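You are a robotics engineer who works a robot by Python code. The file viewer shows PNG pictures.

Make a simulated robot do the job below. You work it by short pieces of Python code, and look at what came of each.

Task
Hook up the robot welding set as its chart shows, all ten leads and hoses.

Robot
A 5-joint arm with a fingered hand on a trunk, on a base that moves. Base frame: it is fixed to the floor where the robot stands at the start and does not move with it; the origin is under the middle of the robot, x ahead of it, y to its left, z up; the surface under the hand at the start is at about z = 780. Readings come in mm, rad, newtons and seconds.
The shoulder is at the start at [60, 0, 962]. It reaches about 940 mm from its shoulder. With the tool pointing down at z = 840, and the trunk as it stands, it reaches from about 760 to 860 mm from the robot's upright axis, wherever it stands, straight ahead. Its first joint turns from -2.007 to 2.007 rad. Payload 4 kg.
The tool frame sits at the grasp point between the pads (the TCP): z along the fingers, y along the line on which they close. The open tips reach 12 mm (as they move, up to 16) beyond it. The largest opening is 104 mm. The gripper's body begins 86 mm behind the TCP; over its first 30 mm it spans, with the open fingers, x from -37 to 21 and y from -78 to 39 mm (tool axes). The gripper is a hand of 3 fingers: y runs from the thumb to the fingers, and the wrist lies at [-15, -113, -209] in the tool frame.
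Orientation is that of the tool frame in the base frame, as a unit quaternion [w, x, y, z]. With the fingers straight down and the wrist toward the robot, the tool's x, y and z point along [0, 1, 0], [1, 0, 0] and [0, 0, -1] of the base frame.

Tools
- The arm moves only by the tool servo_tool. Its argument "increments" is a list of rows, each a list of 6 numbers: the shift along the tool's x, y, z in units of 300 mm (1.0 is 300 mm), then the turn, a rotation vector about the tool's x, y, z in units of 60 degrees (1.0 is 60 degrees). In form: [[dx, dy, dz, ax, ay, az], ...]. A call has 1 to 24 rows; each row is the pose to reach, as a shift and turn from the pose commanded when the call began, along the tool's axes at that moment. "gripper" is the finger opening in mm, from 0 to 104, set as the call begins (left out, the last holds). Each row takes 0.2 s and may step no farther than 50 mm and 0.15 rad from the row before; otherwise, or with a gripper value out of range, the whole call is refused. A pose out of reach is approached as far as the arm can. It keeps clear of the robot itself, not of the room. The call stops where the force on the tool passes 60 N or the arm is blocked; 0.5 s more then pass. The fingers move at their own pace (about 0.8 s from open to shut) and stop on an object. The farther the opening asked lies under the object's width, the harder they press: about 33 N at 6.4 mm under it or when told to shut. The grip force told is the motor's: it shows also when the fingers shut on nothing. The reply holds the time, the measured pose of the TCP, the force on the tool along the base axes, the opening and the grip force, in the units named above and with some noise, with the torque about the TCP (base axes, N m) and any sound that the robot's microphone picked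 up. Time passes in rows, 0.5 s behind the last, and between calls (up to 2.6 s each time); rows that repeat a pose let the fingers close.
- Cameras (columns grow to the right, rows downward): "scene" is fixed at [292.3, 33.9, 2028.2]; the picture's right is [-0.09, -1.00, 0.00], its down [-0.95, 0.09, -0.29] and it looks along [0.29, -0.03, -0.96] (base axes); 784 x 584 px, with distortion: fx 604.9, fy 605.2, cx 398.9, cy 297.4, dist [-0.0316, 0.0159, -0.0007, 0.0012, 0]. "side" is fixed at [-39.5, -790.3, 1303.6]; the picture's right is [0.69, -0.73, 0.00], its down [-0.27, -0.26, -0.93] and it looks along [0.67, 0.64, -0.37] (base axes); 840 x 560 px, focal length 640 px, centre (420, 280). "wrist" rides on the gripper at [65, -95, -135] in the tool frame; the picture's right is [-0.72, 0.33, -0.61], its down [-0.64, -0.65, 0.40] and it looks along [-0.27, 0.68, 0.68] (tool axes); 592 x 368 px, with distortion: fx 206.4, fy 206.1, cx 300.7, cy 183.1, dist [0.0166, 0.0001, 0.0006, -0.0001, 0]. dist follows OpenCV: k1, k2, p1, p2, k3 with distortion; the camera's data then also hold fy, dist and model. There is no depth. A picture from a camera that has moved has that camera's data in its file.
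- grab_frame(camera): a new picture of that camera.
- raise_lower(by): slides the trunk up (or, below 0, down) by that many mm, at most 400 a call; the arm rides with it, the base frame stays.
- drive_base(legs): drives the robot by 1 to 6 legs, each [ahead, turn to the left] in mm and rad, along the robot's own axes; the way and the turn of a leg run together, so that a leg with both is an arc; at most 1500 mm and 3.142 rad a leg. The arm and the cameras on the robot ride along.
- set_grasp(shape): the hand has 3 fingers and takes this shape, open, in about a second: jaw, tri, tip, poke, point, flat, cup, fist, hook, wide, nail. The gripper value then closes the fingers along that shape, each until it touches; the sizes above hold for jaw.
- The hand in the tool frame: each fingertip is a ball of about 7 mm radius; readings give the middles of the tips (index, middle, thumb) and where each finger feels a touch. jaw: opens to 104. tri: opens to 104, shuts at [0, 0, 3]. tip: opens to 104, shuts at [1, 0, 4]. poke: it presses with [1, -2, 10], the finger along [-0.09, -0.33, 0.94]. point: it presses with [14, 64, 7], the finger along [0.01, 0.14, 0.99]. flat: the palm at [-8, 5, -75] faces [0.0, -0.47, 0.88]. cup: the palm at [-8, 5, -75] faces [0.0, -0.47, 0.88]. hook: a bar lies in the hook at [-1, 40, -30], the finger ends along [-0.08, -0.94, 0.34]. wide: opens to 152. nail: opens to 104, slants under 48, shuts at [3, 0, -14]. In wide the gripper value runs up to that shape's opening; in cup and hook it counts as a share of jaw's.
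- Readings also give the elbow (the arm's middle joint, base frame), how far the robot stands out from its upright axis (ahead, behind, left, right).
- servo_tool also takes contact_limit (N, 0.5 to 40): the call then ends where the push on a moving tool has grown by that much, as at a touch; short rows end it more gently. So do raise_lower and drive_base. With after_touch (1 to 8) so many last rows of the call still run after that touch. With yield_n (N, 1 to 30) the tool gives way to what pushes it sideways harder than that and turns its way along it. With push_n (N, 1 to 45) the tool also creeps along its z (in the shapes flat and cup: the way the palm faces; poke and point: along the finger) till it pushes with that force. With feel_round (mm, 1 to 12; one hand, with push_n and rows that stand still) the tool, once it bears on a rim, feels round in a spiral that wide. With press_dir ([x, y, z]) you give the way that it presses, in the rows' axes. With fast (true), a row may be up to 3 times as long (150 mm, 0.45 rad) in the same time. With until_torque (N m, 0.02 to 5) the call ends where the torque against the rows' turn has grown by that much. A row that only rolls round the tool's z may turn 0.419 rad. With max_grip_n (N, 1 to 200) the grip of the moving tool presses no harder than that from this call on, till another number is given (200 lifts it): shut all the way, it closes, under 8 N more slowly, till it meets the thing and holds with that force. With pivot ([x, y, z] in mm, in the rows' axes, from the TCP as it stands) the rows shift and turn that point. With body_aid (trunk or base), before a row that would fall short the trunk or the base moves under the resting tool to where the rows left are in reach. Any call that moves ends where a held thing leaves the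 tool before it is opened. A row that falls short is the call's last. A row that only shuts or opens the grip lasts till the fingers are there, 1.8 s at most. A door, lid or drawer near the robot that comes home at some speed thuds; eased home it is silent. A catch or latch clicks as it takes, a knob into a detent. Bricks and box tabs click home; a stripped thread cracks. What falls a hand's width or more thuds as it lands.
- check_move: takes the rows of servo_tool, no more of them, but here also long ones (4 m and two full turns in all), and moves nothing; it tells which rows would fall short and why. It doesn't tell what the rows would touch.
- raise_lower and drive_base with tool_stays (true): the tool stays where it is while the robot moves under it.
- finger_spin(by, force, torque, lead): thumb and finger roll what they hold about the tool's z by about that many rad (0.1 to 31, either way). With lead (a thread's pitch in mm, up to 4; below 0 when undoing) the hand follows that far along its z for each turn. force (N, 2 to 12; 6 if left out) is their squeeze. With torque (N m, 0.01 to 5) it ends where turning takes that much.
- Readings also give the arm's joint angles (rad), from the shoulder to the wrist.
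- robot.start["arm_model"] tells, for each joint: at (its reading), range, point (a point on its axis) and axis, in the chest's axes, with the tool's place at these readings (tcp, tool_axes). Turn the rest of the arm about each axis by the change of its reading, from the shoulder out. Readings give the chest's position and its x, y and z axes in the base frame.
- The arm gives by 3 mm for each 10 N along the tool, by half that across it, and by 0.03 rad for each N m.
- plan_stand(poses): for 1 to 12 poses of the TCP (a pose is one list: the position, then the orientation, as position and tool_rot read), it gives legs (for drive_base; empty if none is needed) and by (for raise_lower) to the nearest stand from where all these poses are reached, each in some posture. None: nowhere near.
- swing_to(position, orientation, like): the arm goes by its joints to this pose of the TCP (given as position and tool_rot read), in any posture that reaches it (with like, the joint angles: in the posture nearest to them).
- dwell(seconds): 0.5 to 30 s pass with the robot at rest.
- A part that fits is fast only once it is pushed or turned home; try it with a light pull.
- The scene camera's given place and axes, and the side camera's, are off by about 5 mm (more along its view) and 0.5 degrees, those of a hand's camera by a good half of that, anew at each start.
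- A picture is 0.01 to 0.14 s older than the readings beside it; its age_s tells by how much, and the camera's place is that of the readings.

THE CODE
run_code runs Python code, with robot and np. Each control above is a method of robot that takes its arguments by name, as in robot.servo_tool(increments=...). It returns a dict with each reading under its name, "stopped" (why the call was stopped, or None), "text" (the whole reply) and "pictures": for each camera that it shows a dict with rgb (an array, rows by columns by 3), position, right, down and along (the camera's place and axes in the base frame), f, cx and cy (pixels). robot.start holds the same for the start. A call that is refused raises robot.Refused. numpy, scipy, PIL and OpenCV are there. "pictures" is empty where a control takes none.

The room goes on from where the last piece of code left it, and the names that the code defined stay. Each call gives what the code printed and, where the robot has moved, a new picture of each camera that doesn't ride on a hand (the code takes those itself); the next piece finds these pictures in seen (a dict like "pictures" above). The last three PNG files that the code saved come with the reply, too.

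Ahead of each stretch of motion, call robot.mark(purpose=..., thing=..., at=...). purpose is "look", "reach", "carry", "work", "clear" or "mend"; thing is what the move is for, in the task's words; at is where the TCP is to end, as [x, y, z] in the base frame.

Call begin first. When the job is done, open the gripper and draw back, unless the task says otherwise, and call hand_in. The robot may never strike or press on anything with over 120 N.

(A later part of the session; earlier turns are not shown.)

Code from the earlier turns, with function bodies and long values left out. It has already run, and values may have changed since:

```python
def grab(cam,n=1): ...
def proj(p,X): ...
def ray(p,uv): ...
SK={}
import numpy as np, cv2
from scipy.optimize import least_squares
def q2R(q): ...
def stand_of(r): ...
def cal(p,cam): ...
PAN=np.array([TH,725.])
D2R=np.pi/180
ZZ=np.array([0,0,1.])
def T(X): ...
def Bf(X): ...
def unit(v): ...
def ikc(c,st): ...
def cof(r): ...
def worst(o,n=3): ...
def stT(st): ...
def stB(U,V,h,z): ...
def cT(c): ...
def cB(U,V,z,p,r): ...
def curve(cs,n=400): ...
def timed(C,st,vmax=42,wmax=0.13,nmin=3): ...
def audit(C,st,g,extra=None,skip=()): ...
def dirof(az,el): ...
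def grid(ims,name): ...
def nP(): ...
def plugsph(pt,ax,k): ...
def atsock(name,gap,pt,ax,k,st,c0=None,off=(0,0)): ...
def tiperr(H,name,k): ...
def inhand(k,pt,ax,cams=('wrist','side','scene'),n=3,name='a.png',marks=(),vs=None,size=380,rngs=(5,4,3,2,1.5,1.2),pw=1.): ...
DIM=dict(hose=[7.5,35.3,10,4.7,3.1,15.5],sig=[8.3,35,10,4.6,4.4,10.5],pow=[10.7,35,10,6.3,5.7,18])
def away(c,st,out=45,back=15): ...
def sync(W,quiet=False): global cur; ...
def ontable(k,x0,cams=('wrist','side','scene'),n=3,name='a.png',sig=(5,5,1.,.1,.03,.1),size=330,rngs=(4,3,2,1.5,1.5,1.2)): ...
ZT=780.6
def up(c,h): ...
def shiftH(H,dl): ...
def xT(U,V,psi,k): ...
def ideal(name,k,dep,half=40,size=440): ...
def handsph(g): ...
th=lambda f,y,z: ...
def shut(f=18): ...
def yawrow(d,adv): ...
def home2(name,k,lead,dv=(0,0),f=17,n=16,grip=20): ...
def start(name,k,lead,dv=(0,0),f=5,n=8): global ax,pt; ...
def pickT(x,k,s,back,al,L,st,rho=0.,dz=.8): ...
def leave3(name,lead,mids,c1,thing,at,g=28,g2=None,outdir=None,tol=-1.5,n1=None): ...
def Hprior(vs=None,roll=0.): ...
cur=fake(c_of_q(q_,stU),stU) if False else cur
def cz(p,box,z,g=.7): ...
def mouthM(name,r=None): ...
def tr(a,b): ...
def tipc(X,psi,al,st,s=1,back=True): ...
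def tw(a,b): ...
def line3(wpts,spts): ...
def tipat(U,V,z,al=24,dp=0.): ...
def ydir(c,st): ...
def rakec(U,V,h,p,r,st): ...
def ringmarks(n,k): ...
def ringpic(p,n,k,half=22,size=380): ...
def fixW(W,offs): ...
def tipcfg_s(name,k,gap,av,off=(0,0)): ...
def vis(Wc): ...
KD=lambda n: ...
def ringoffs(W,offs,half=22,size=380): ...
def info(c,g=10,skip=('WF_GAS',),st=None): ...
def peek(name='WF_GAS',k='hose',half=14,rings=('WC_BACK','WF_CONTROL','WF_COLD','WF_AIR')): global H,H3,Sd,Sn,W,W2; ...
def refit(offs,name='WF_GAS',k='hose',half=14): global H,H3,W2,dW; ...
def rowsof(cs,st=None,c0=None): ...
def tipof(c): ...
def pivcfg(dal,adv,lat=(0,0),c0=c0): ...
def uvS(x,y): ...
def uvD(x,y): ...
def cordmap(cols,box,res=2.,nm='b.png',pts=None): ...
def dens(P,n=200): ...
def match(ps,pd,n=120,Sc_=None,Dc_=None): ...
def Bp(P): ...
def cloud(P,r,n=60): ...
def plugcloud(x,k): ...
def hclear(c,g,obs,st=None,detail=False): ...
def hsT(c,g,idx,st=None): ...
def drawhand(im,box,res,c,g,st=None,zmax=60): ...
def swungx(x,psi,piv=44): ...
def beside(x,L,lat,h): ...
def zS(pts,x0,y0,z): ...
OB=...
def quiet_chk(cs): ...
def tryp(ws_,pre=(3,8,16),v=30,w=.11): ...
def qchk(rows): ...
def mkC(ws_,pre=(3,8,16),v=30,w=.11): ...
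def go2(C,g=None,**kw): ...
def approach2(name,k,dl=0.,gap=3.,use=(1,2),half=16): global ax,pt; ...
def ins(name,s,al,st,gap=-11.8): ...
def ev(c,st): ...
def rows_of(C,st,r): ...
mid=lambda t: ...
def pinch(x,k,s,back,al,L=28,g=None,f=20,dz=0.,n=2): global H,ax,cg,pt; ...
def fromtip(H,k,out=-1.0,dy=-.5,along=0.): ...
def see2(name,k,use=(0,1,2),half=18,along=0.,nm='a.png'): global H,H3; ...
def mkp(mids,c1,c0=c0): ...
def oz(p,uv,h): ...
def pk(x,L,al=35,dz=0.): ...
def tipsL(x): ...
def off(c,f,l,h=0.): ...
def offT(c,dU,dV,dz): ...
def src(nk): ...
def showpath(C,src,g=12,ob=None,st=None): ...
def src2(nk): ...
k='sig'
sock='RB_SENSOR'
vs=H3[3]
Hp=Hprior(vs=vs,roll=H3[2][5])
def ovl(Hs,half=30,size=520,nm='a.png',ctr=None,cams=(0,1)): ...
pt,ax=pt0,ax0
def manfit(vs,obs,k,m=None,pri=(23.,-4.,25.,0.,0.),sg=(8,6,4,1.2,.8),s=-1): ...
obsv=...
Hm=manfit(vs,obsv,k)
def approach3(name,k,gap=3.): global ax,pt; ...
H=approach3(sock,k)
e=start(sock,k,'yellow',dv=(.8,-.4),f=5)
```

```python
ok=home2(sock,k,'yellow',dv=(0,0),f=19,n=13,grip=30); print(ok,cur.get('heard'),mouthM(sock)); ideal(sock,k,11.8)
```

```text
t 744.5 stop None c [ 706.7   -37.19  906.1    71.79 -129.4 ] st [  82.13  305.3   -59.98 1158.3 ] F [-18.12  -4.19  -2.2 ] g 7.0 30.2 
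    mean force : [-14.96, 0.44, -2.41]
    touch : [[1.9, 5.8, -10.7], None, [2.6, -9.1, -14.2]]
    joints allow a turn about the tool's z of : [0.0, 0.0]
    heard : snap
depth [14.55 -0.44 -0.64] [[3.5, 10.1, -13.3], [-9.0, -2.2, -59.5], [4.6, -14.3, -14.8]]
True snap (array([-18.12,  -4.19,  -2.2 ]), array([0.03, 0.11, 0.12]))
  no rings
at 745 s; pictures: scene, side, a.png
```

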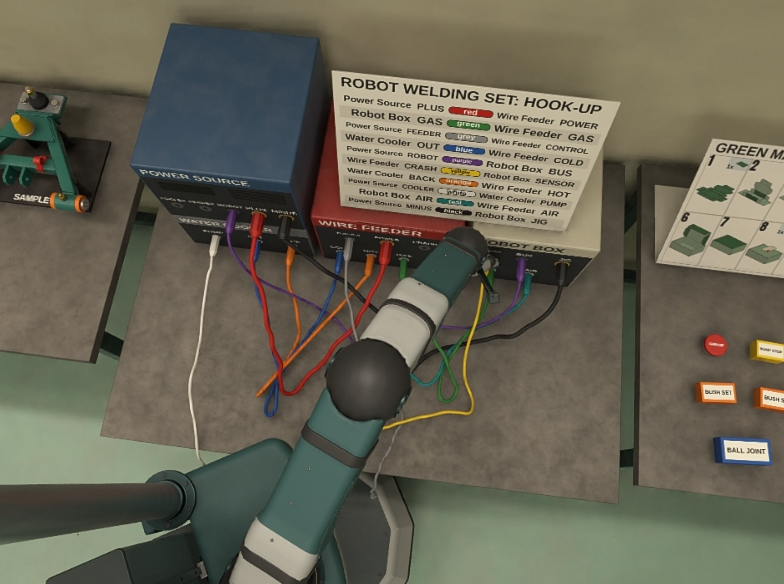

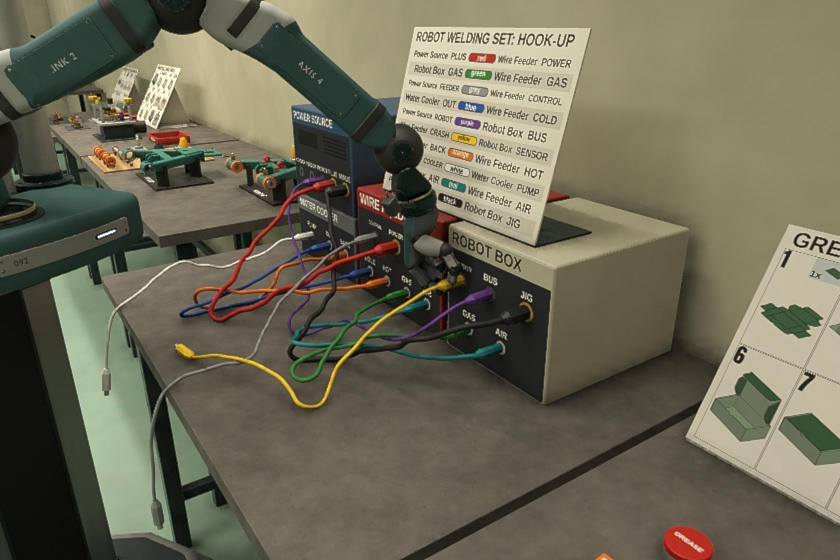

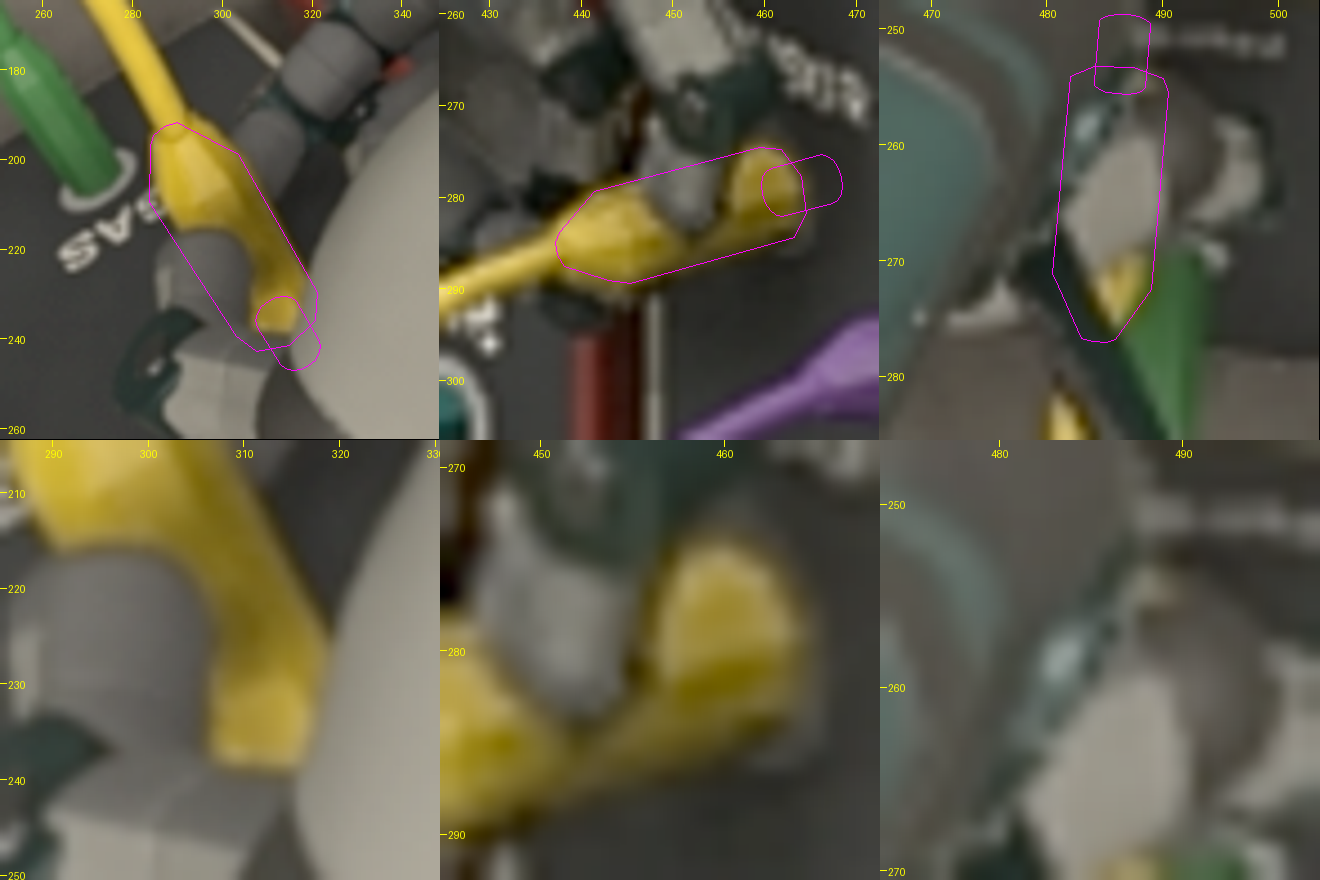

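```python
Dc=grab('side',8); Dcc=cal(Dc,'side'); Sc=grab('scene',8); Scc=cal(Sc,'scene')
grid([[cz(Dc,(160,330,220,375),12,.7),cz(Dc,(130,485,190,540),10,.7)],[cz(Dc,(80,355,140,405),11,.7),cz(Sc,(345,400,425,510),5,.7)]],'a.png')
xb=ontable('sig',xT(330,248,101,'sig'),cams=('side',),name='b.png',size=600)
```

```text
fit face [331.91 248.63 788.62] az 100.1 el -0.4 roll -5 n [48] med 0.25 sd [0.77 1.79 0.92] [0.55 0.58]
at 745 s; pictures: a.png, b.png
```

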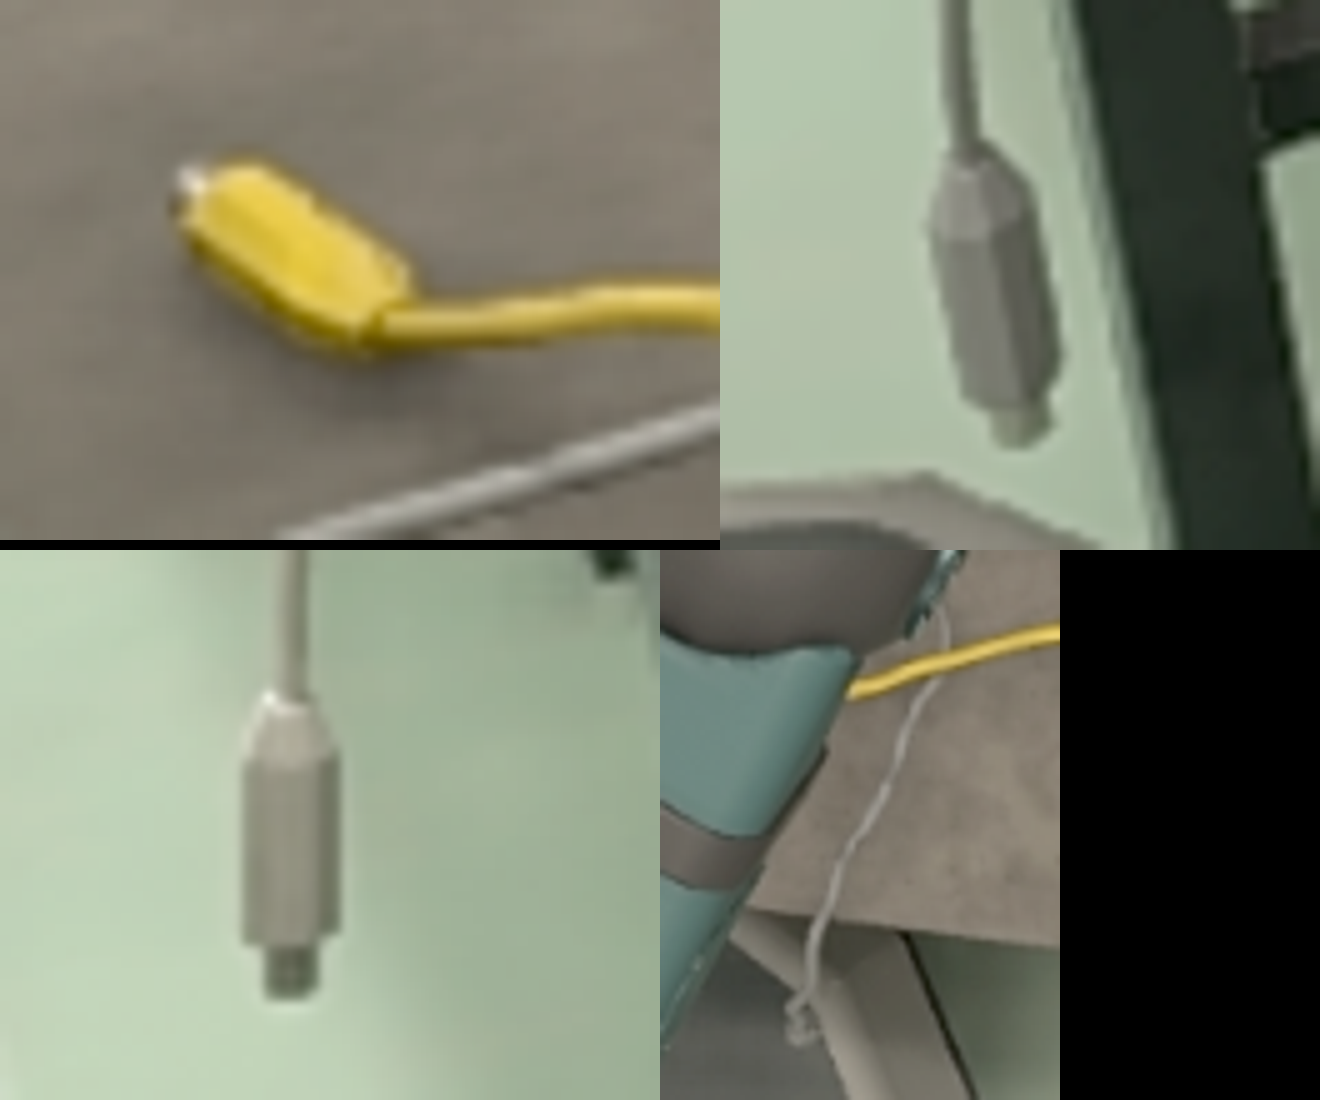

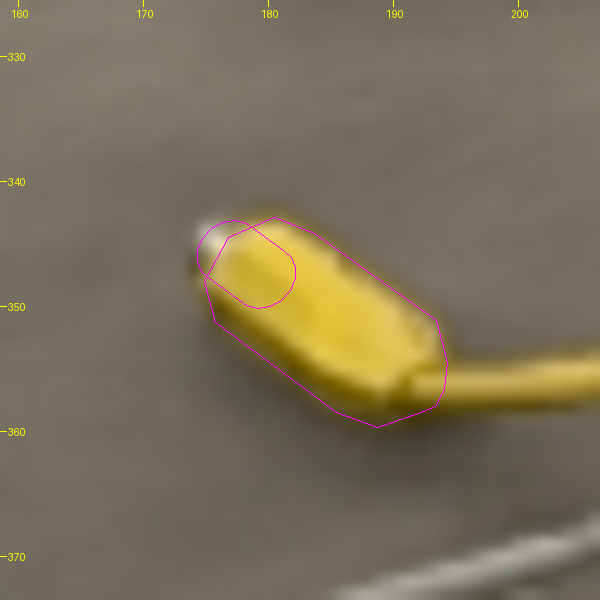

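```python
ps=[(348,251),(346,280),(355,322),(366,357),(385,382),(405,402),(404,420),(397,437),(386,455),(378,470),(375,486),(373,492)]
pd=[(357,240),(335,249),(305,273),(280,296),(264,322),(252,352),(238,363),(205,370),(180,378),(163,395),(152,445),(157,500)]
try:
    G=match(ps,pd,Sc_=Scc,Dc_=Dcc); G=np.array(G); print(G.shape); print(G[::max(1,len(G)//14)].round(0))
except Exception as e: print('ERR',e)
st=stand_of(cur)
for al in (25,30,35):
    cg_,e,_,_,_=pickT(xb,'sig',-1,True,al,28,st); print(al,'mis %.0f'%np.degrees(e),info(cg_,28,skip=()))
for al in (15,20,25,30,35):
    c_=ins('WF_CRASH',-1,al,st); print(al,info(c_,8,('WF_CRASH',)),info(c_,20,('WF_CRASH',))[2])
```

```text
(151, 4)
[[695. 244. 918.  12.]
 [651. 241. 912.   1.]
 [609. 229. 904.   2.]
 [569. 215. 891.   1.]
 [531. 198. 879.   2.]
 [493. 178. 870.   1.]
 [463. 148. 861.   0.]
 [435. 115. 857.   0.]
 [408.  95. 832.   2.]
 [371.  99. 812.   0.]
 [331. 115. 807.   2.]
 [291. 132. 790.   2.]
 [266. 136. 752.   1.]
 [247. 140. 701.   2.]
 [241. 143. 643.   1.]
 [240. 145. 582.   2.]]
25 mis 10 (array([333.9, 228.3, 776.9, 133.6, 142.2]), 're 404 m 0.44', [('tips', 1.8), ('table', 2.6), ('WF_POWER', 150.1)])
30 mis 14 (array([333. , 229. , 777.7, 136.2, 136.2]), 're 414 m 0.48', [('tips', 1.8), ('table', 2.5), ('WF_POWER', 140.4)])
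35 mis 17 (array([332.2, 229.7, 778.5, 139.1, 130.7]), 're 426 m 0.52', [('tips', 1.8), ('table', 2.4), ('WF_POWER', 130.0)])
15 (array([ 700.6,   87.2,  904.9,   77.8, -111.4]), 're 562 m 1.06', [('WF', 5.4), ('WF_POWER', 6.8), ('chart', 39.7)]) [('WF_POWER', 4.3), ('WF', 5.4), ('chart', 39.7)]
20 (array([ 701.8,   87.3,  905.6,   73.8, -114.8]), 're 545 m 1.00', [('WF_POWER', 6.1), ('WF', 7.0), ('WF_GAS', 47.6)]) [('WF_POWER', 4.7), ('WF', 7.0), ('WF_GAS', 42.9)]
25 (array([ 702.8,   87.4,  906.4,   69.8, -118.3]), 're 529 m 0.93', [('WF_POWER', 4.4), ('WF', 8.6), ('WF_GAS', 46.7)]) [('WF_POWER', 4.0), ('WF', 8.6), ('WF_GAS', 41.9)]
30 (array([ 703.8,   87.6,  907.2,   65.9, -122.1]), 're 513 m 0.86', [('WF_POWER', 2.5), ('WF', 10.4), ('WF_GAS', 45.8)]) [('WF_POWER', 2.5), ('WF', 10.4), ('WF_GAS', 40.7)]
35 (array([ 704.8,   87.9,  908.2,   62.1, -126.3]), 're 498 m 0.80', [('WF_POWER', 0.8), ('WF', 12.1), ('WF_GAS', 44.7)]) [('WF_POWER', 0.8), ('WF', 12.1), ('WF_GAS', 39.4)]
at 745 s; pictures: none, as the robot has not moved
```

```python
OB['grey']=cloud(G[:,:3],3.3,120)
def ins2(name,s,al,yw,st,L=27,gap=-11.8):
    al*=D2R; yw*=D2R; a=np.array([s*np.cos(al)*np.cos(yw),np.sin(yw),np.sin(al)*np.cos(yw)]); return atsock(name,gap,np.array([3,-1.5,-14.])+L*a,a,'sig',st)
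def who2(c,g,name,st):
    R=ikc(c,st)[1]; hs=handsph(g); X=c[:3]+hs[:,:3]@R.T; xi=np.r_[SK[name],PAN[0],0,0]; Q=plugcloud(xi,'pow' if 'pow' in DIM else list(DIM)[0])
    D_=(np.linalg.norm(X[:,None]-Q[None,:,:3],axis=2)-hs[:,3:4]-Q[None,:,3]).min(1); i=np.argsort(D_)[:3]; return [(int(j),hs[j].round(0).tolist(),round(D_[j],1)) for j in i]
print(DIM)
for stn in (st,stB(48,400,-78.5,1159),stB(70,150,-85,1159)):
    print(np.round(stT(stn)))
    for al in (22,30):
        for yw in (-12,-6,0,6):
            c_=ins2('WF_CRASH',-1,al,yw,stn); print('  ',al,yw,info(c_,10,('WF_CRASH',),st=stn))
c_=ins2('WF_CRASH',-1,25,0,st); print(who2(c_,10,'WF_POWER',st))
```

```text
{'hose': [7.5, 36, 10, 4.5, 3, 16], 'sig': [8.0, 36, 10, 3.2, 4.4, 11.8], 'pow': [11.0, 36, 10.4, 6.5, 5.9, 18.3]}
[  82.  305.  -60. 1158.]
   22 -12 (array([ 702.5,   88.7,  905.2,   80.1, -125.1]), 're 564 m 0.82', [('WF_POWER', 5.3), ('WF', 9.8), ('chart', 46.2)])
   22 -6 (array([ 702.8,   88.2,  905.7,   76.1, -120.6]), 're 552 m 0.90', [('WF_POWER', 5.1), ('WF', 10.4), ('WF_GAS', 46.9)])
   22 0 (array([ 703. ,   87.6,  906.3,   72.2, -116.1]), 're 539 m 0.98', [('WF_POWER', 5.5), ('WF', 6.8), ('WF_GAS', 46.8)])
   22 6 (array([ 703.1,   87.1,  906.7,   68.4, -111.5]), 're 528 m 0.93', [('WF', 3.4), ('WF_POWER', 3.4), ('WF_GAS', 47.0)])
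   30 -12 (array([ 704.1,   89.1,  906.2,   74.3, -130.8]), 're 539 m 0.72', [('WF_POWER', 3.3), ('WF', 10.5), ('WF_GAS', 45.9)])
   30 -6 (array([ 704.4,   88.5,  906.9,   70. , -126.5]), 're 526 m 0.79', [('WF_POWER', 2.6), ('WF', 13.1), ('WF_GAS', 45.3)])
   30 0 (array([ 704.6,   88. ,  907.5,   65.9, -122.1]), 're 514 m 0.86', [('WF_POWER', 2.5), ('WF', 9.6), ('WF_GAS', 45.1)])
   30 6 (array([ 704.7,   87.4,  908.1,   62. , -117.4]), 're 503 m 0.82', [('WF_POWER', 2.4), ('WF', 6.1), ('WF_GAS', 45.4)])
[  48.  400.  -78. 1159.]
   22 -12 (array([ 702.5,   88.5,  905.3,   79.8, -131.6]), 're 637 m 0.55', [('WF_POWER', 4.3), ('WF', 9.8), ('chart', 46.1)])
   22 -6 (array([ 702.8,   87.9,  905.9,   75.7, -127.2]), 're 623 m 0.69', [('WF_POWER', 3.6), ('WF', 10.4), ('WF_GAS', 46.3)])
   22 0 (array([ 703. ,   87.3,  906.5,   71.6, -122.8]), 're 611 m 0.81', [('WF_POWER', 3.5), ('WF', 6.8), ('WF_GAS', 45.9)])
   22 6 (array([ 703.1,   86.7,  907.1,   67.7, -118.2]), 're 599 m 0.91', [('WF_POWER', 1.6), ('WF', 3.4), ('WF_GAS', 45.9)])
   30 -12 (array([ 704.1,   88.8,  906.4,   73.8, -137.5]), 're 611 m 0.60', [('WF_POWER', 1.9), ('WF', 10.5), ('WF_GAS', 45.3)])
   30 -6 (array([ 704.4,   88.1,  907.2,   69.4, -133.4]), 're 597 m 0.67', [('WF_POWER', 0.7), ('WF', 13.1), ('WF_GAS', 44.4)])
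   30 0 (array([ 704.6,   87.5,  907.9,   65.1, -129.1]), 're 585 m 0.75', [('WF_POWER', 0.2), ('WF', 9.6), ('WF_GAS', 44.0)])
   30 6 (array([ 704.7,   86.9,  908.6,   61. , -124.6]), 're 573 m 0.83', [('WF_POWER', -1.9), ('WF', 6.1), ('WF_GAS', 44.1)])
[  70.  150.  -85. 1159.]
   22 -12 (array([ 702.5,   89.2,  904.9,   80.3, -109.4]), 're 590 m 0.41', [('WF_POWER', 7.8), ('WF', 9.8), ('chart', 46.5)])
   22 -6 (array([ 702.8,   88.9,  905.3,   76.4, -104.8]), 're 577 m 0.41', [('WF_POWER', 8.6), ('WF', 10.4), ('chart', 48.5)])
   22 0 (array([ 703. ,   88.5,  905.7,   72.6, -100. ]), 're 565 m 0.41', [('WF', 6.8), ('WF_POWER', 8.0), ('WF_GAS', 48.9)])
   22 6 (array([703.1,  88.1, 906. ,  68.8, -95.1]), 're 554 m 0.42', [('WF', 3.4), ('WF_POWER', 6.8), ('WF_GAS', 49.8)])
   30 -12 (array([ 704.1,   89.9,  905.9,   74.6, -114.7]), 're 565 m 0.41', [('WF_POWER', 7.0), ('WF', 10.5), ('WF_GAS', 47.6)])
   30 -6 (array([ 704.4,   89.4,  906.4,   70.4, -110.1]), 're 552 m 0.41', [('WF_POWER', 7.4), ('WF', 13.1), ('WF_GAS', 47.5)])
   30 0 (array([ 704.6,   89. ,  906.8,   66.4, -105.3]), 're 540 m 0.41', [('WF_POWER', 8.5), ('WF', 9.6), ('WF_GAS', 48.0)])
   30 6 (array([ 704.7,   88.6,  907.2,   62.6, -100.2]), 're 529 m 0.41', [('WF', 6.1), ('WF_POWER', 6.8), ('WF_GAS', 49.0)])
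[(28, [-18.0, 30.0, -61.0, 9.0], np.float64(2.6)), (27, [-16.0, 31.0, -45.0, 9.0], np.float64(7.2)), (29, [-20.0, 29.0, -78.0, 9.0], np.float64(8.1))]
at 745 s; pictures: none, as the robot has not moved
```

```python
ps=[(486,276),(484,300),(477,340),(471,380),(472,408),(458,414),(420,420),(388,427),(346,440)]
pd=[(437,286),(415,294),(380,315),(345,352),(322,398),(303,404),(275,380),(245,360),(192,356)]
Gy=np.array(match(ps,pd,Sc_=Scc,Dc_=Dcc)); print(Gy[::12].round(0)); OB['yel']=cloud(Gy[:,:3],3.3,120)
st=stand_of(cur); c0=cof(cur)-np.r_[nP()*3,0,0]
cgb=pickT(xb,'sig',-1,True,29,28,st)[0]; c1=up(cgb,26)
mids=[cB(620,-25,985,74,-105),cB(520,40,1000,86,-45),cB(430,120,975,104,25),cB(365,190,915,122,85),cB(337,224,850,132,124)]
C=list(timed(curve([c0,away(c0,st,25,5),away(c0,st,55,20)]+mids+[c1]),st,42,.148)); print(len(C))
obs={n:OB[n] for n in ('redP','red','grey','blk','teal','grn','yel')}
for c in C:
    h=hclear(c,28,obs); k_=min(h,key=lambda n:h[n][0]); print('  ',cT(c).round(0),k_,h[k_],info(c,28,skip=(sock,))[1:])
print(hclear(cgb,28,obs))
```

```text
[[676. -33. 918.   5.]
 [623. -33. 913.   1.]
 [578. -31. 898.   2.]
 [535. -30. 872.   1.]
 [501. -31. 844.   1.]
 [471. -35. 807.   0.]
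 [431. -38. 793.   2.]
 [412.  -4. 813.   1.]
 [397.  48. 821.   0.]
 [381.  98. 819.   1.]
 [362. 148. 805.   1.]
 [341. 197. 792.   1.]]
35
   [ 700.  -25.  917.   72. -129.] yel (19.2, 2) ('re 566 m 0.74', [('WF', 13.3), ('RB', 13.9), ('chart', 54.5)])
   [ 687.   -5.  939.   72. -129.] yel (40.9, 2) ('re 545 m 0.75', [('WF', 25.9), ('RB', 31.4), ('chart', 63.5)])
   [ 663.   -7.  957.   73. -121.] yel (51.6, 0) ('re 533 m 0.88', [('WF', 43.3), ('RB', 50.0), ('chart', 76.9)])
   [ 644.  -14.  969.   73. -114.] yel (56.2, 0) ('re 527 m 0.92', [('WF', 55.8), ('RB', 58.6), ('chart', 86.6)])
   [ 627.  -15.  977.   74. -106.] yel (63.3, 0) ('re 522 m 0.90', [('WF', 66.7), ('RB', 68.2), ('chart', 95.1)])
   [612. -13. 983.  76. -99.] yel (71.1, 0) ('re 518 m 0.88', [('WF', 75.5), ('RB', 78.0), ('chart', 102.3)])
   [597.  -7. 987.  77. -91.] yel (79.7, 0) ('re 514 m 0.87', [('WF', 83.3), ('RB', 87.6), ('chart', 108.9)])
   [583.  -0. 990.  79. -83.] yel (88.4, 0) ('re 510 m 0.85', [('WF', 91.2), ('RB', 96.4), ('chart', 115.1)])
   [569.   8. 993.  80. -74.] yel (96.7, 3) ('re 506 m 0.83', [('WF', 98.9), ('RB', 105.5), ('chart', 121.5)])
   [556.  17. 994.  82. -66.] yel (102.7, 26) ('re 501 m 0.81', [('WF', 105.4), ('RB', 113.5), ('chart', 128.1)])
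   [543.  26. 995.  84. -58.] yel (107.0, 26) ('re 497 m 0.79', [('WF', 111.8), ('RB', 119.6), ('chart', 135.1)])
   [531.  35. 995.  85. -50.] yel (110.4, 26) ('re 492 m 0.77', [('WF', 118.6), ('RB', 125.5), ('WF_POWER', 139.8)])
   [519.  44. 995.  87. -42.] yel (113.2, 26) ('re 487 m 0.76', [('WF', 125.8), ('RB', 131.8), ('WF_POWER', 142.3)])
   [508.  53. 994.  89. -34.] yel (115.5, 26) ('re 482 m 0.73', [('WF', 133.8), ('RB', 139.0), ('WF_POWER', 145.3)])
   [497.  62. 992.  91. -26.] blk (115.7, 6) ('re 477 m 0.71', [('WF', 142.8), ('RB', 147.2), ('WF_POWER', 148.9)])
   [486.  71. 990.  93. -18.] blk (113.4, 6) ('re 471 m 0.69', [('WF', 150.4), ('WF_POWER', 153.1), ('RB', 156.7)])
   [476.  80. 988.  95. -10.] blk (111.6, 6) ('re 464 m 0.66', [('WF_POWER', 158.3), ('WF', 159.1), ('RB', 166.6)])
   [465.  89. 985.  97.  -2.] blk (111.0, 6) ('re 457 m 0.64', [('WF_POWER', 164.4), ('WF', 169.3), ('RB', 176.0)])
   [455.  98. 981.  99.   6.] blk (110.2, 6) ('re 449 m 0.61', [('WF_POWER', 171.8), ('table', 178.1), ('WF', 180.8)])
   [445. 107. 977. 101.  14.] grey (105.2, 6) ('re 441 m 0.58', [('table', 172.5), ('WF_POWER', 180.4), ('tips', 183.3)])
   [436. 116. 972. 103.  22.] grey (94.1, 6) ('re 433 m 0.55', [('table', 166.4), ('tips', 177.7), ('WF_POWER', 189.9)])
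   [426. 126. 966. 106.  30.] grey (84.0, 6) ('re 424 m 0.52', [('table', 160.0), ('tips', 171.7), ('WF_POWER', 199.8)])
   [416. 135. 960. 108.  38.] grey (75.2, 6) ('re 415 m 0.48', [('table', 153.2), ('tips', 165.1), ('WF_POWER', 209.8)])
   [407. 145. 953. 110.  47.] grey (68.7, 6) ('re 407 m 0.45', [('table', 146.1), ('tips', 157.9), ('WF', 206.4)])
   [397. 155. 945. 113.  55.] grey (65.5, 6) ('re 399 m 0.42', [('table', 138.6), ('tips', 150.1), ('WF_POWER', 198.1)])
   [388. 165. 936. 116.  64.] grey (66.8, 7) ('re 391 m 0.40', [('table', 130.9), ('tips', 141.7), ('WF_POWER', 188.6)])
   [379. 175. 926. 118.  73.] grey (69.2, 9) ('re 384 m 0.37', [('table', 123.2), ('tips', 133.0), ('WF_POWER', 179.6)])
   [370. 185. 915. 121.  82.] grey (75.6, 9) ('re 378 m 0.35', [('table', 115.2), ('tips', 123.5), ('WF_POWER', 170.5)])
   [361. 195. 902. 124.  92.] yel (79.9, 6) ('re 374 m 0.34', [('table', 106.5), ('tips', 113.1), ('WF_POWER', 163.1)])
   [353. 204. 888. 126. 101.] yel (75.8, 6) ('re 372 m 0.33', [('table', 96.7), ('tips', 101.3), ('WF_POWER', 157.3)])
   [346. 213. 871. 129. 111.] yel (69.0, 3) ('re 373 m 0.34', [('table', 84.8), ('tips', 87.2), ('WF_POWER', 153.3)])
   [340. 220. 850. 131. 121.] yel (55.4, 0) ('re 378 m 0.35', [('table', 69.4), ('tips', 69.5), ('WF_POWER', 151.0)])
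   [336. 225. 828. 134. 130.] grey (38.5, 44) ('re 387 m 0.39', [('tips', 49.6), ('table', 50.3), ('WF_POWER', 151.1)])
   [334. 228. 811. 135. 135.] grey (21.6, 44) ('re 396 m 0.42', [('tips', 34.6), ('table', 35.9), ('WF_POWER', 152.6)])
   [333. 229. 804. 136. 137.] grey (14.4, 44) ('re 401 m 0.43', [('tips', 27.8), ('table', 28.5), ('WF_POWER', 150.8)])
{'redP': (90.2, 16), 'red': (79.9, 45), 'grey': (-9.0, 44), 'blk': (41.1, 45), 'teal': (43.7, 45), 'grn': (104.7, 45), 'yel': (11.6, 0)}
at 745 s; pictures: none, as the robot has not moved
```

```python
for al,L in ((29,28),(26,28),(24,28),(26,26),(22,27)):
    cg_,e=pickT(xb,'sig',-1,True,al,L,st)[:2]; p_=hsT(cg_,28,[44,45]); print(al,L,'mis %.0f'%np.degrees(e),hclear(cg_,28,{'grey':OB['grey'],'yel':OB['yel']}),np.round(p_,0).tolist(),info(cg_,28,skip=())[1])
```

```text
Traceback (most recent call last):
  File "code401", line 2, in <module>
    cg_,e=pickT(xb,'sig',-1,True,al,L,st)[:2]; p_=hsT(cg_,28,[44,45]); print(al,L,'mis %.0f'%np.degrees(e),hclear(cg_,28,{'grey':OB['grey'],'yel':OB['yel']}),np.round(p_,0).tolist(),info(cg_,28,skip=())[1])
                                                                                                                                                              ~~~~~~~~^^^^^^
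TypeError: loop of ufunc does not support argument 0 of type dict which has no callable rint method
at 745 s; pictures: none, as the robot has not moved
```

```python
for al,L in ((29,28),(26,28),(24,28),(26,26),(22,27)):
    cg_,e=pickT(xb,'sig',-1,True,al,L,st)[:2]; p_=hsT(cg_,28,[44,45]); print(al,L,'mis %.0f'%np.degrees(e),hclear(cg_,28,{'grey':OB['grey'],'yel':OB['yel']}),p_,info(cg_,28,skip=())[1])
```

```text
29 28 mis 13 {'grey': (-9.0, 44), 'yel': (11.6, 0)} {44: (474.0, 152.0, 87.0), 45: (487.0, 149.0, 93.0)} re 412 m 0.47
26 28 mis 11 {'grey': (-4.4, 44), 'yel': (12.1, 0)} {44: (470.0, 151.0, 93.0), 45: (482.0, 148.0, 100.0)} re 406 m 0.45
24 28 mis 9 {'grey': (-0.2, 44), 'yel': (12.4, 0)} {44: (467.0, 151.0, 97.0), 45: (479.0, 147.0, 104.0)} re 402 m 0.44
26 26 mis 11 {'grey': (-5.7, 44), 'yel': (13.0, 0)} {44: (470.0, 154.0, 93.0), 45: (483.0, 151.0, 100.0)} re 405 m 0.45
22 27 mis 8 {'grey': (3.7, 44), 'yel': (13.3, 0)} {44: (464.0, 152.0, 100.0), 45: (476.0, 148.0, 108.0)} re 398 m 0.42
at 745 s; pictures: none, as the robot has not moved
```

```python
cgb=pickT(xb,'sig',-1,True,25,28,st)[0]; c1=up(cgb,24)
mids=[cB(620,-20,985,74,-105),cB(520,40,1000,86,-45),cB(432,120,975,104,27),cB(370,190,912,121,90),cB(340,222,848,130,130)]
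r=leave3(sock,'yellow',mids,c1,'second yellow plug',cgb,g=28)
xb2=ontable('sig',xb,cams=('wrist','side'),size=600); tipsL(xb2)
```

```text
t 745.4 stop None c [ 707.19  -36.16  906.6    71.46 -129.52] st [  83.82  306.48  -59.92 1160.1 ] F [-0.34  0.64  0.3 ] g 30.9 0.0 
    joints allow a turn about the tool's z of : [0.0, 0.0]
rows 36 clear [('WF', 9.8), ('RB', 11.2), ('tips', 25.8), ('table', 26.6)] margin 0.32
t 749.4 stop None c [471.32  84.68 986.1   95.6   -4.79] st [  83.99  306.62  -59.98 1160.1 ] F [-0.82  0.03  0.1 ] g 29.4 0.0 
    joints allow a turn about the tool's z of : [0.0, 0.0]
t 754.2 stop None c [333.09 228.09 804.   133.72 141.79] st [  83.99  306.62  -59.98 1160.1 ] F [-0.2  -0.04 -0.3 ] g 29.4 0.0 
    joints allow a turn about the tool's z of : [0.0, 0.0]
   err [-0.81 -0.16  3.07  0.09 -0.44]
  fit face [332.71 247.48 787.75] az 99.9 el 0.1 roll -1 n [86, 40] med 0.35 sd [0.14 0.19 0.14] [0.4  0.39] 
  sync [ 1.27  0.3  -1.88]
[316.7 213.5 813.7] L 30.7 lat 21.6
[342.  218.4 848.9] L 30.3 lat -4.2
[357.7 227.8 815.1] L 23.7 lat -21.2
at 754 s; pictures: scene, side, a.png
```

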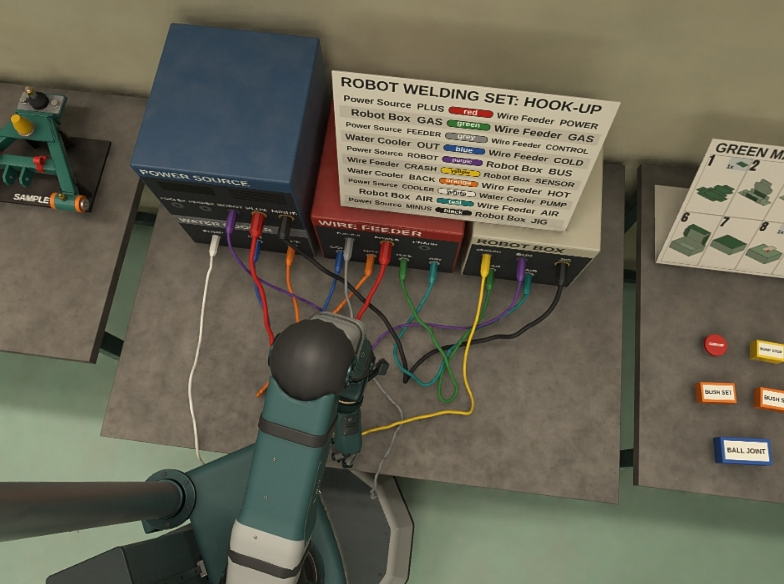

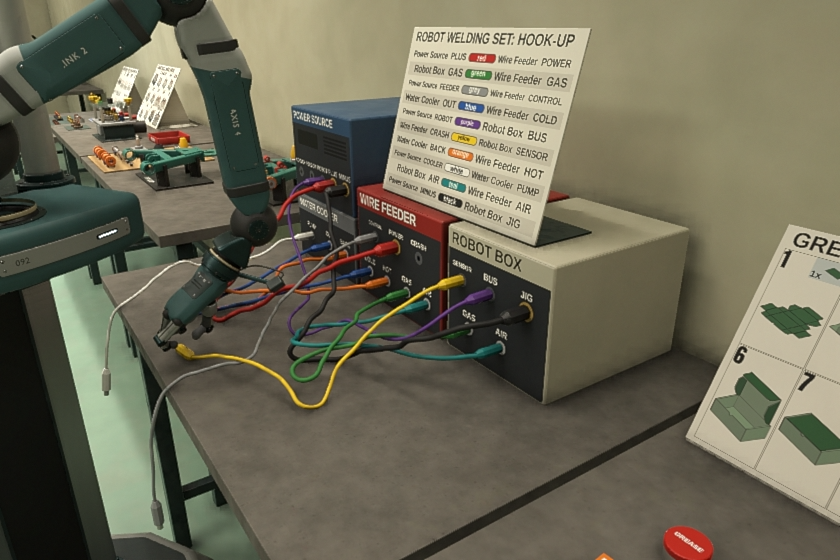

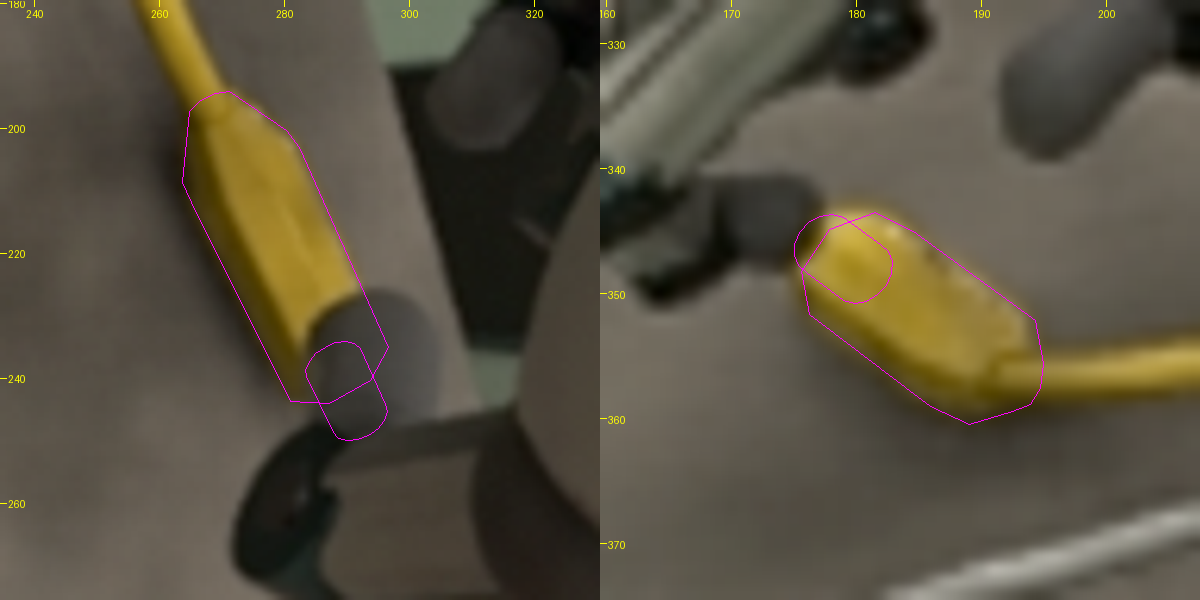

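```python
xb2[2]=ZT+8; xb2[4]=0
ok=pinch(xb2,'sig',-1,True,25,L=27,f=26,dz=-.5); print(ok,cur['gripper_width'],cur['finger_force']); tipsL(xb2)
H=inhand('sig',pt,ax,cams=('wrist','side'),size=520)
```

```text
t 755.3 stop None c [333.8  227.63 777.2  133.76 142.61] st [  84.01  306.52  -59.98 1160.1 ] F [-0.31  0.03 -0.5 ] g 29.4 0.1 
    joints allow a turn about the tool's z of : [0.0, 0.0]
mis 10 tips at [8.34 9.56]
t 757.0 stop None c [333.88 227.75 777.7  133.76 142.62] st [  83.9   306.6   -59.98 1160.1 ] F [ 0.53 -0.09  1.6 ] g 8.9 25.9 
    mean force : [-0.2, 0.04, 0.22]
    touch : [[-0.2, 5.4, -8.7], None, [-0.7, -8.9, -8.9]]
    joints allow a turn about the tool's z of : [0.0, 0.0]
[[3.2, 11.4, -13.3], [-8.4, -4.1, -53.7], [1.1, -15.8, -14.0]] [7.88 9.28]
True 8.9 25.9
[325.7 217.  787.8] L 28.8 lat 12.2
[342.6 216.1 829.2] L 32.6 lat -4.3
[350.8 227.7 789.2] L 22.6 lat -14.4
  fit face [330.36 248.36 790.86] az 106.7 el 3.1 roll 12 n [57, 18] med 0.73 sd [1.09 0.25 0.94] [1.83 1.57] 
  in hand [-23.49  -3.5   -4.39] [-0.927, -0.05, 0.371] offset y,out [ 0.02 -0.94] L 27.3
at 757 s; pictures: scene, side, a.png
```

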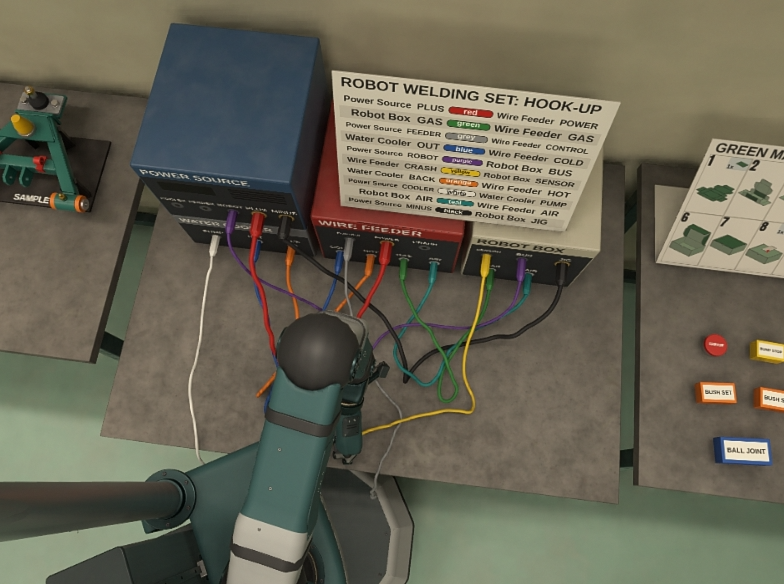

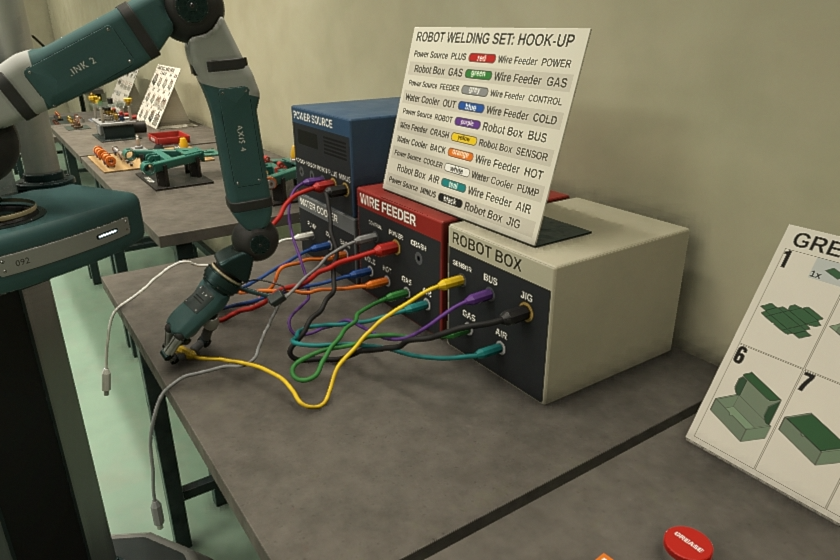

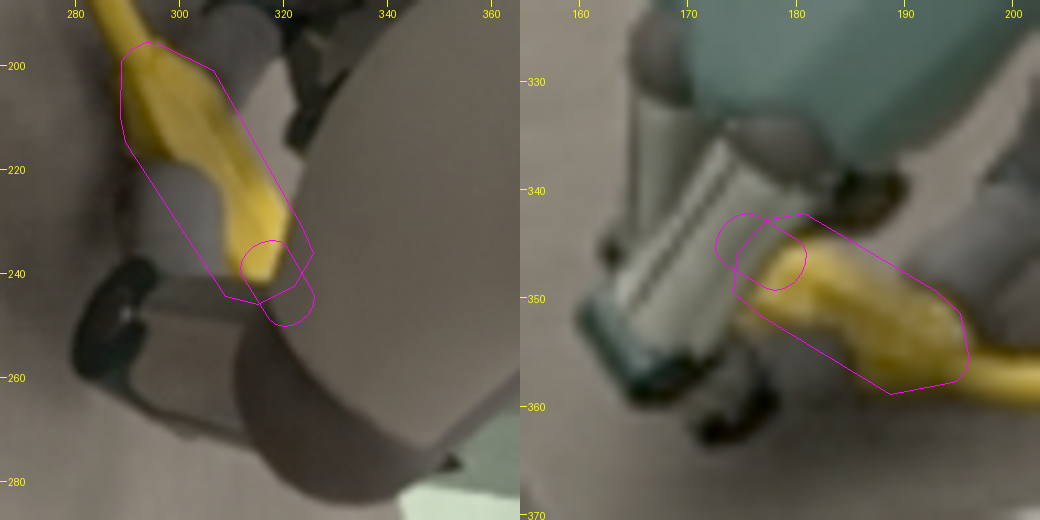

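```python
pt,ax=H[0],H[1]; st=stand_of(cur); c0=cof(cur); sock='WF_CRASH'
c_ref=ins(sock,-1,23,st)
cse=atsock(sock,-DIM[k][5],pt,ax,k,st,c0=c_ref); cpre=atsock(sock,16,pt,ax,k,st,c0=c_ref)
print(info(cse,10,(sock,)),info(cpre,10,(sock,)))
cp2=atsock(sock,44,pt,ax,k,st,c0=c_ref); cp2[2]+=38; cp2[4]+=.15
pre=[up(c0,h) for h in (3,9,19)]
ws=[cB(345,215,870,130,132),cB(385,165,975,116,88),cB(450,95,1040,96,15),cB(540,70,1025,80,-55),cp2,cpre]
C=pre+list(timed(curve([pre[-1]]+ws),st,38,.145)); print(len(C))
apex=Bf(np.array([440,-50,790.]))
showpath(C[::2],apex,ob={n:OB[n] for n in ('blk','teal','grn','grey','red')})
w,m=audit(C,st,10,extra=plugsph(pt,ax,k)); print(worst(w,4),m); print(qchk(rowsof(C)))
```

```text
(array([ 701.7,   87.7,  904.9,   74.2, -118.4]), 're 543 m 0.94', [('WF_POWER', 4.6), ('WF', 9.7), ('WF_GAS', 45.8)]) (array([ 673.9,   87.7,  904.9,   74.2, -119. ]), 're 516 m 0.87', [('WF_POWER', 4.4), ('WF', 37.5), ('WF_GAS', 45.7)])
39
[334. 229. 780. 134. 143.] re 402 m 0.43 psi 107 el 3 al_c 25 uy -0.02 neck [344. 204. 791.] grey (0.6, 44) [('tips', 4.9)]
[334. 229. 796. 134. 143.] re 395 m 0.41 psi 107 el 3 al_c 21 uy -0.02 neck [344. 204. 807.] grey (15.7, 44) [('tips', 20.9)]
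[341. 219. 839. 131. 135.] re 378 m 0.35 psi 110 el 6 al_c 15 uy 0.06 neck [352. 195. 849.] grey (61.7, 44) [('tips', 62.3)]
[359. 198. 905. 125. 117.] re 365 m 0.31 psi 119 el 11 al_c 8 uy 0.31 neck [371. 173. 912.] grey (99.6, 16) [('table', 122.4)]
[376. 177. 948. 119.  98.] re 369 m 0.32 psi 133 el 11 al_c 5 uy 0.61 neck [392. 154. 955.] grey (109.9, 6) [('table', 158.1)]
[392. 158. 976. 114.  80.] re 381 m 0.36 psi 148 el 8 al_c 2 uy 0.84 neck [412. 139. 984.] grey (113.1, 6) [('table', 181.3)]
[407. 141. 996. 109.  63.] re 396 m 0.42 psi 163 el 3 al_c -12 uy 0.97 neck [ 430.  127. 1006.] grey (122.5, 6) [('table', 198.9)]
[ 422.  125. 1012.  105.   47.] re 412 m 0.47 psi 178 el -2 al_c -99 uy 0.99 neck [ 447.  117. 1023.] grey (135.8, 6) [('table', 213.5)]
[ 437.  112. 1023.  100.   31.] re 426 m 0.52 psi 193 el -8 al_c -132 uy 0.92 neck [ 462.  110. 1037.] grey (150.1, 6) [('RB_SENSOR', 218.4)]
[ 453.  101. 1030.   97.   16.] re 439 m 0.57 psi 209 el -12 al_c -134 uy 0.79 neck [ 476.  105. 1046.] blk (163.4, 6) [('RB_SENSOR', 204.7)]
[ 469.   92. 1033.   93.    1.] re 450 m 0.61 psi 225 el -15 al_c -131 uy 0.62 neck [ 489.  103. 1051.] blk (160.3, 6) [('WF', 187.6)]
[ 486.   85. 1034.   90.  -13.] re 458 m 0.64 psi 242 el -15 al_c -125 uy 0.43 neck [ 502.  101. 1052.] blk (156.3, 6) [('WF', 171.7)]
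[ 505.   80. 1031.   86.  -27.] re 464 m 0.66 psi 259 el -15 al_c -117 uy 0.25 neck [ 514.  100. 1048.] blk (150.3, 6) [('WF', 157.3)]
[ 524.   77. 1024.   83.  -42.] re 468 m 0.68 psi 275 el -13 al_c -108 uy 0.08 neck [ 527.  100. 1042.] blk (140.8, 6) [('WF', 140.8)]
[ 546.   75. 1015.   81.  -56.] re 471 m 0.69 psi 291 el -9 al_c -96 uy -0.05 neck [ 542.   99. 1031.] blk (126.1, 6) [('WF', 122.5)]
[ 570.   76. 1001.   79.  -70.] re 474 m 0.70 psi 307 el -6 al_c -82 uy -0.13 neck [ 559.   98. 1016.] blk (107.7, 6) [('WF', 104.2)]
[595.  79. 982.  77. -84.] re 479 m 0.72 psi 323 el -3 al_c -66 uy -0.16 neck [579.  99. 995.] red (85.5, 7) [('WF_POWER', 81.2)]
[624.  84. 958.  75. -99.] re 488 m 0.76 psi 339 el -1 al_c -48 uy -0.14 neck [603.  98. 970.] red (56.2, 9) [('WF_POWER', 49.6)]
[ 657.   87.  926.   74. -113.] re 503 m 0.82 psi 354 el 0 al_c -30 uy -0.06 neck [632.  97. 937.] red (25.5, 27) [('WF_POWER', 19.5)]
[ 674.   88.  905.   74. -119.] re 516 m 0.87 psi 360 el 0 al_c -21 uy -0.03 neck [648.  95. 916.] red (8.9, 28) [('WF_POWER', 4.4)]
[('table', 3.4), ('WF_POWER', 4.4), ('tips', 4.9), ('WF', 15.5)] 0.3079936675713322
every row is in reach
at 757 s; pictures: scene, side
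```

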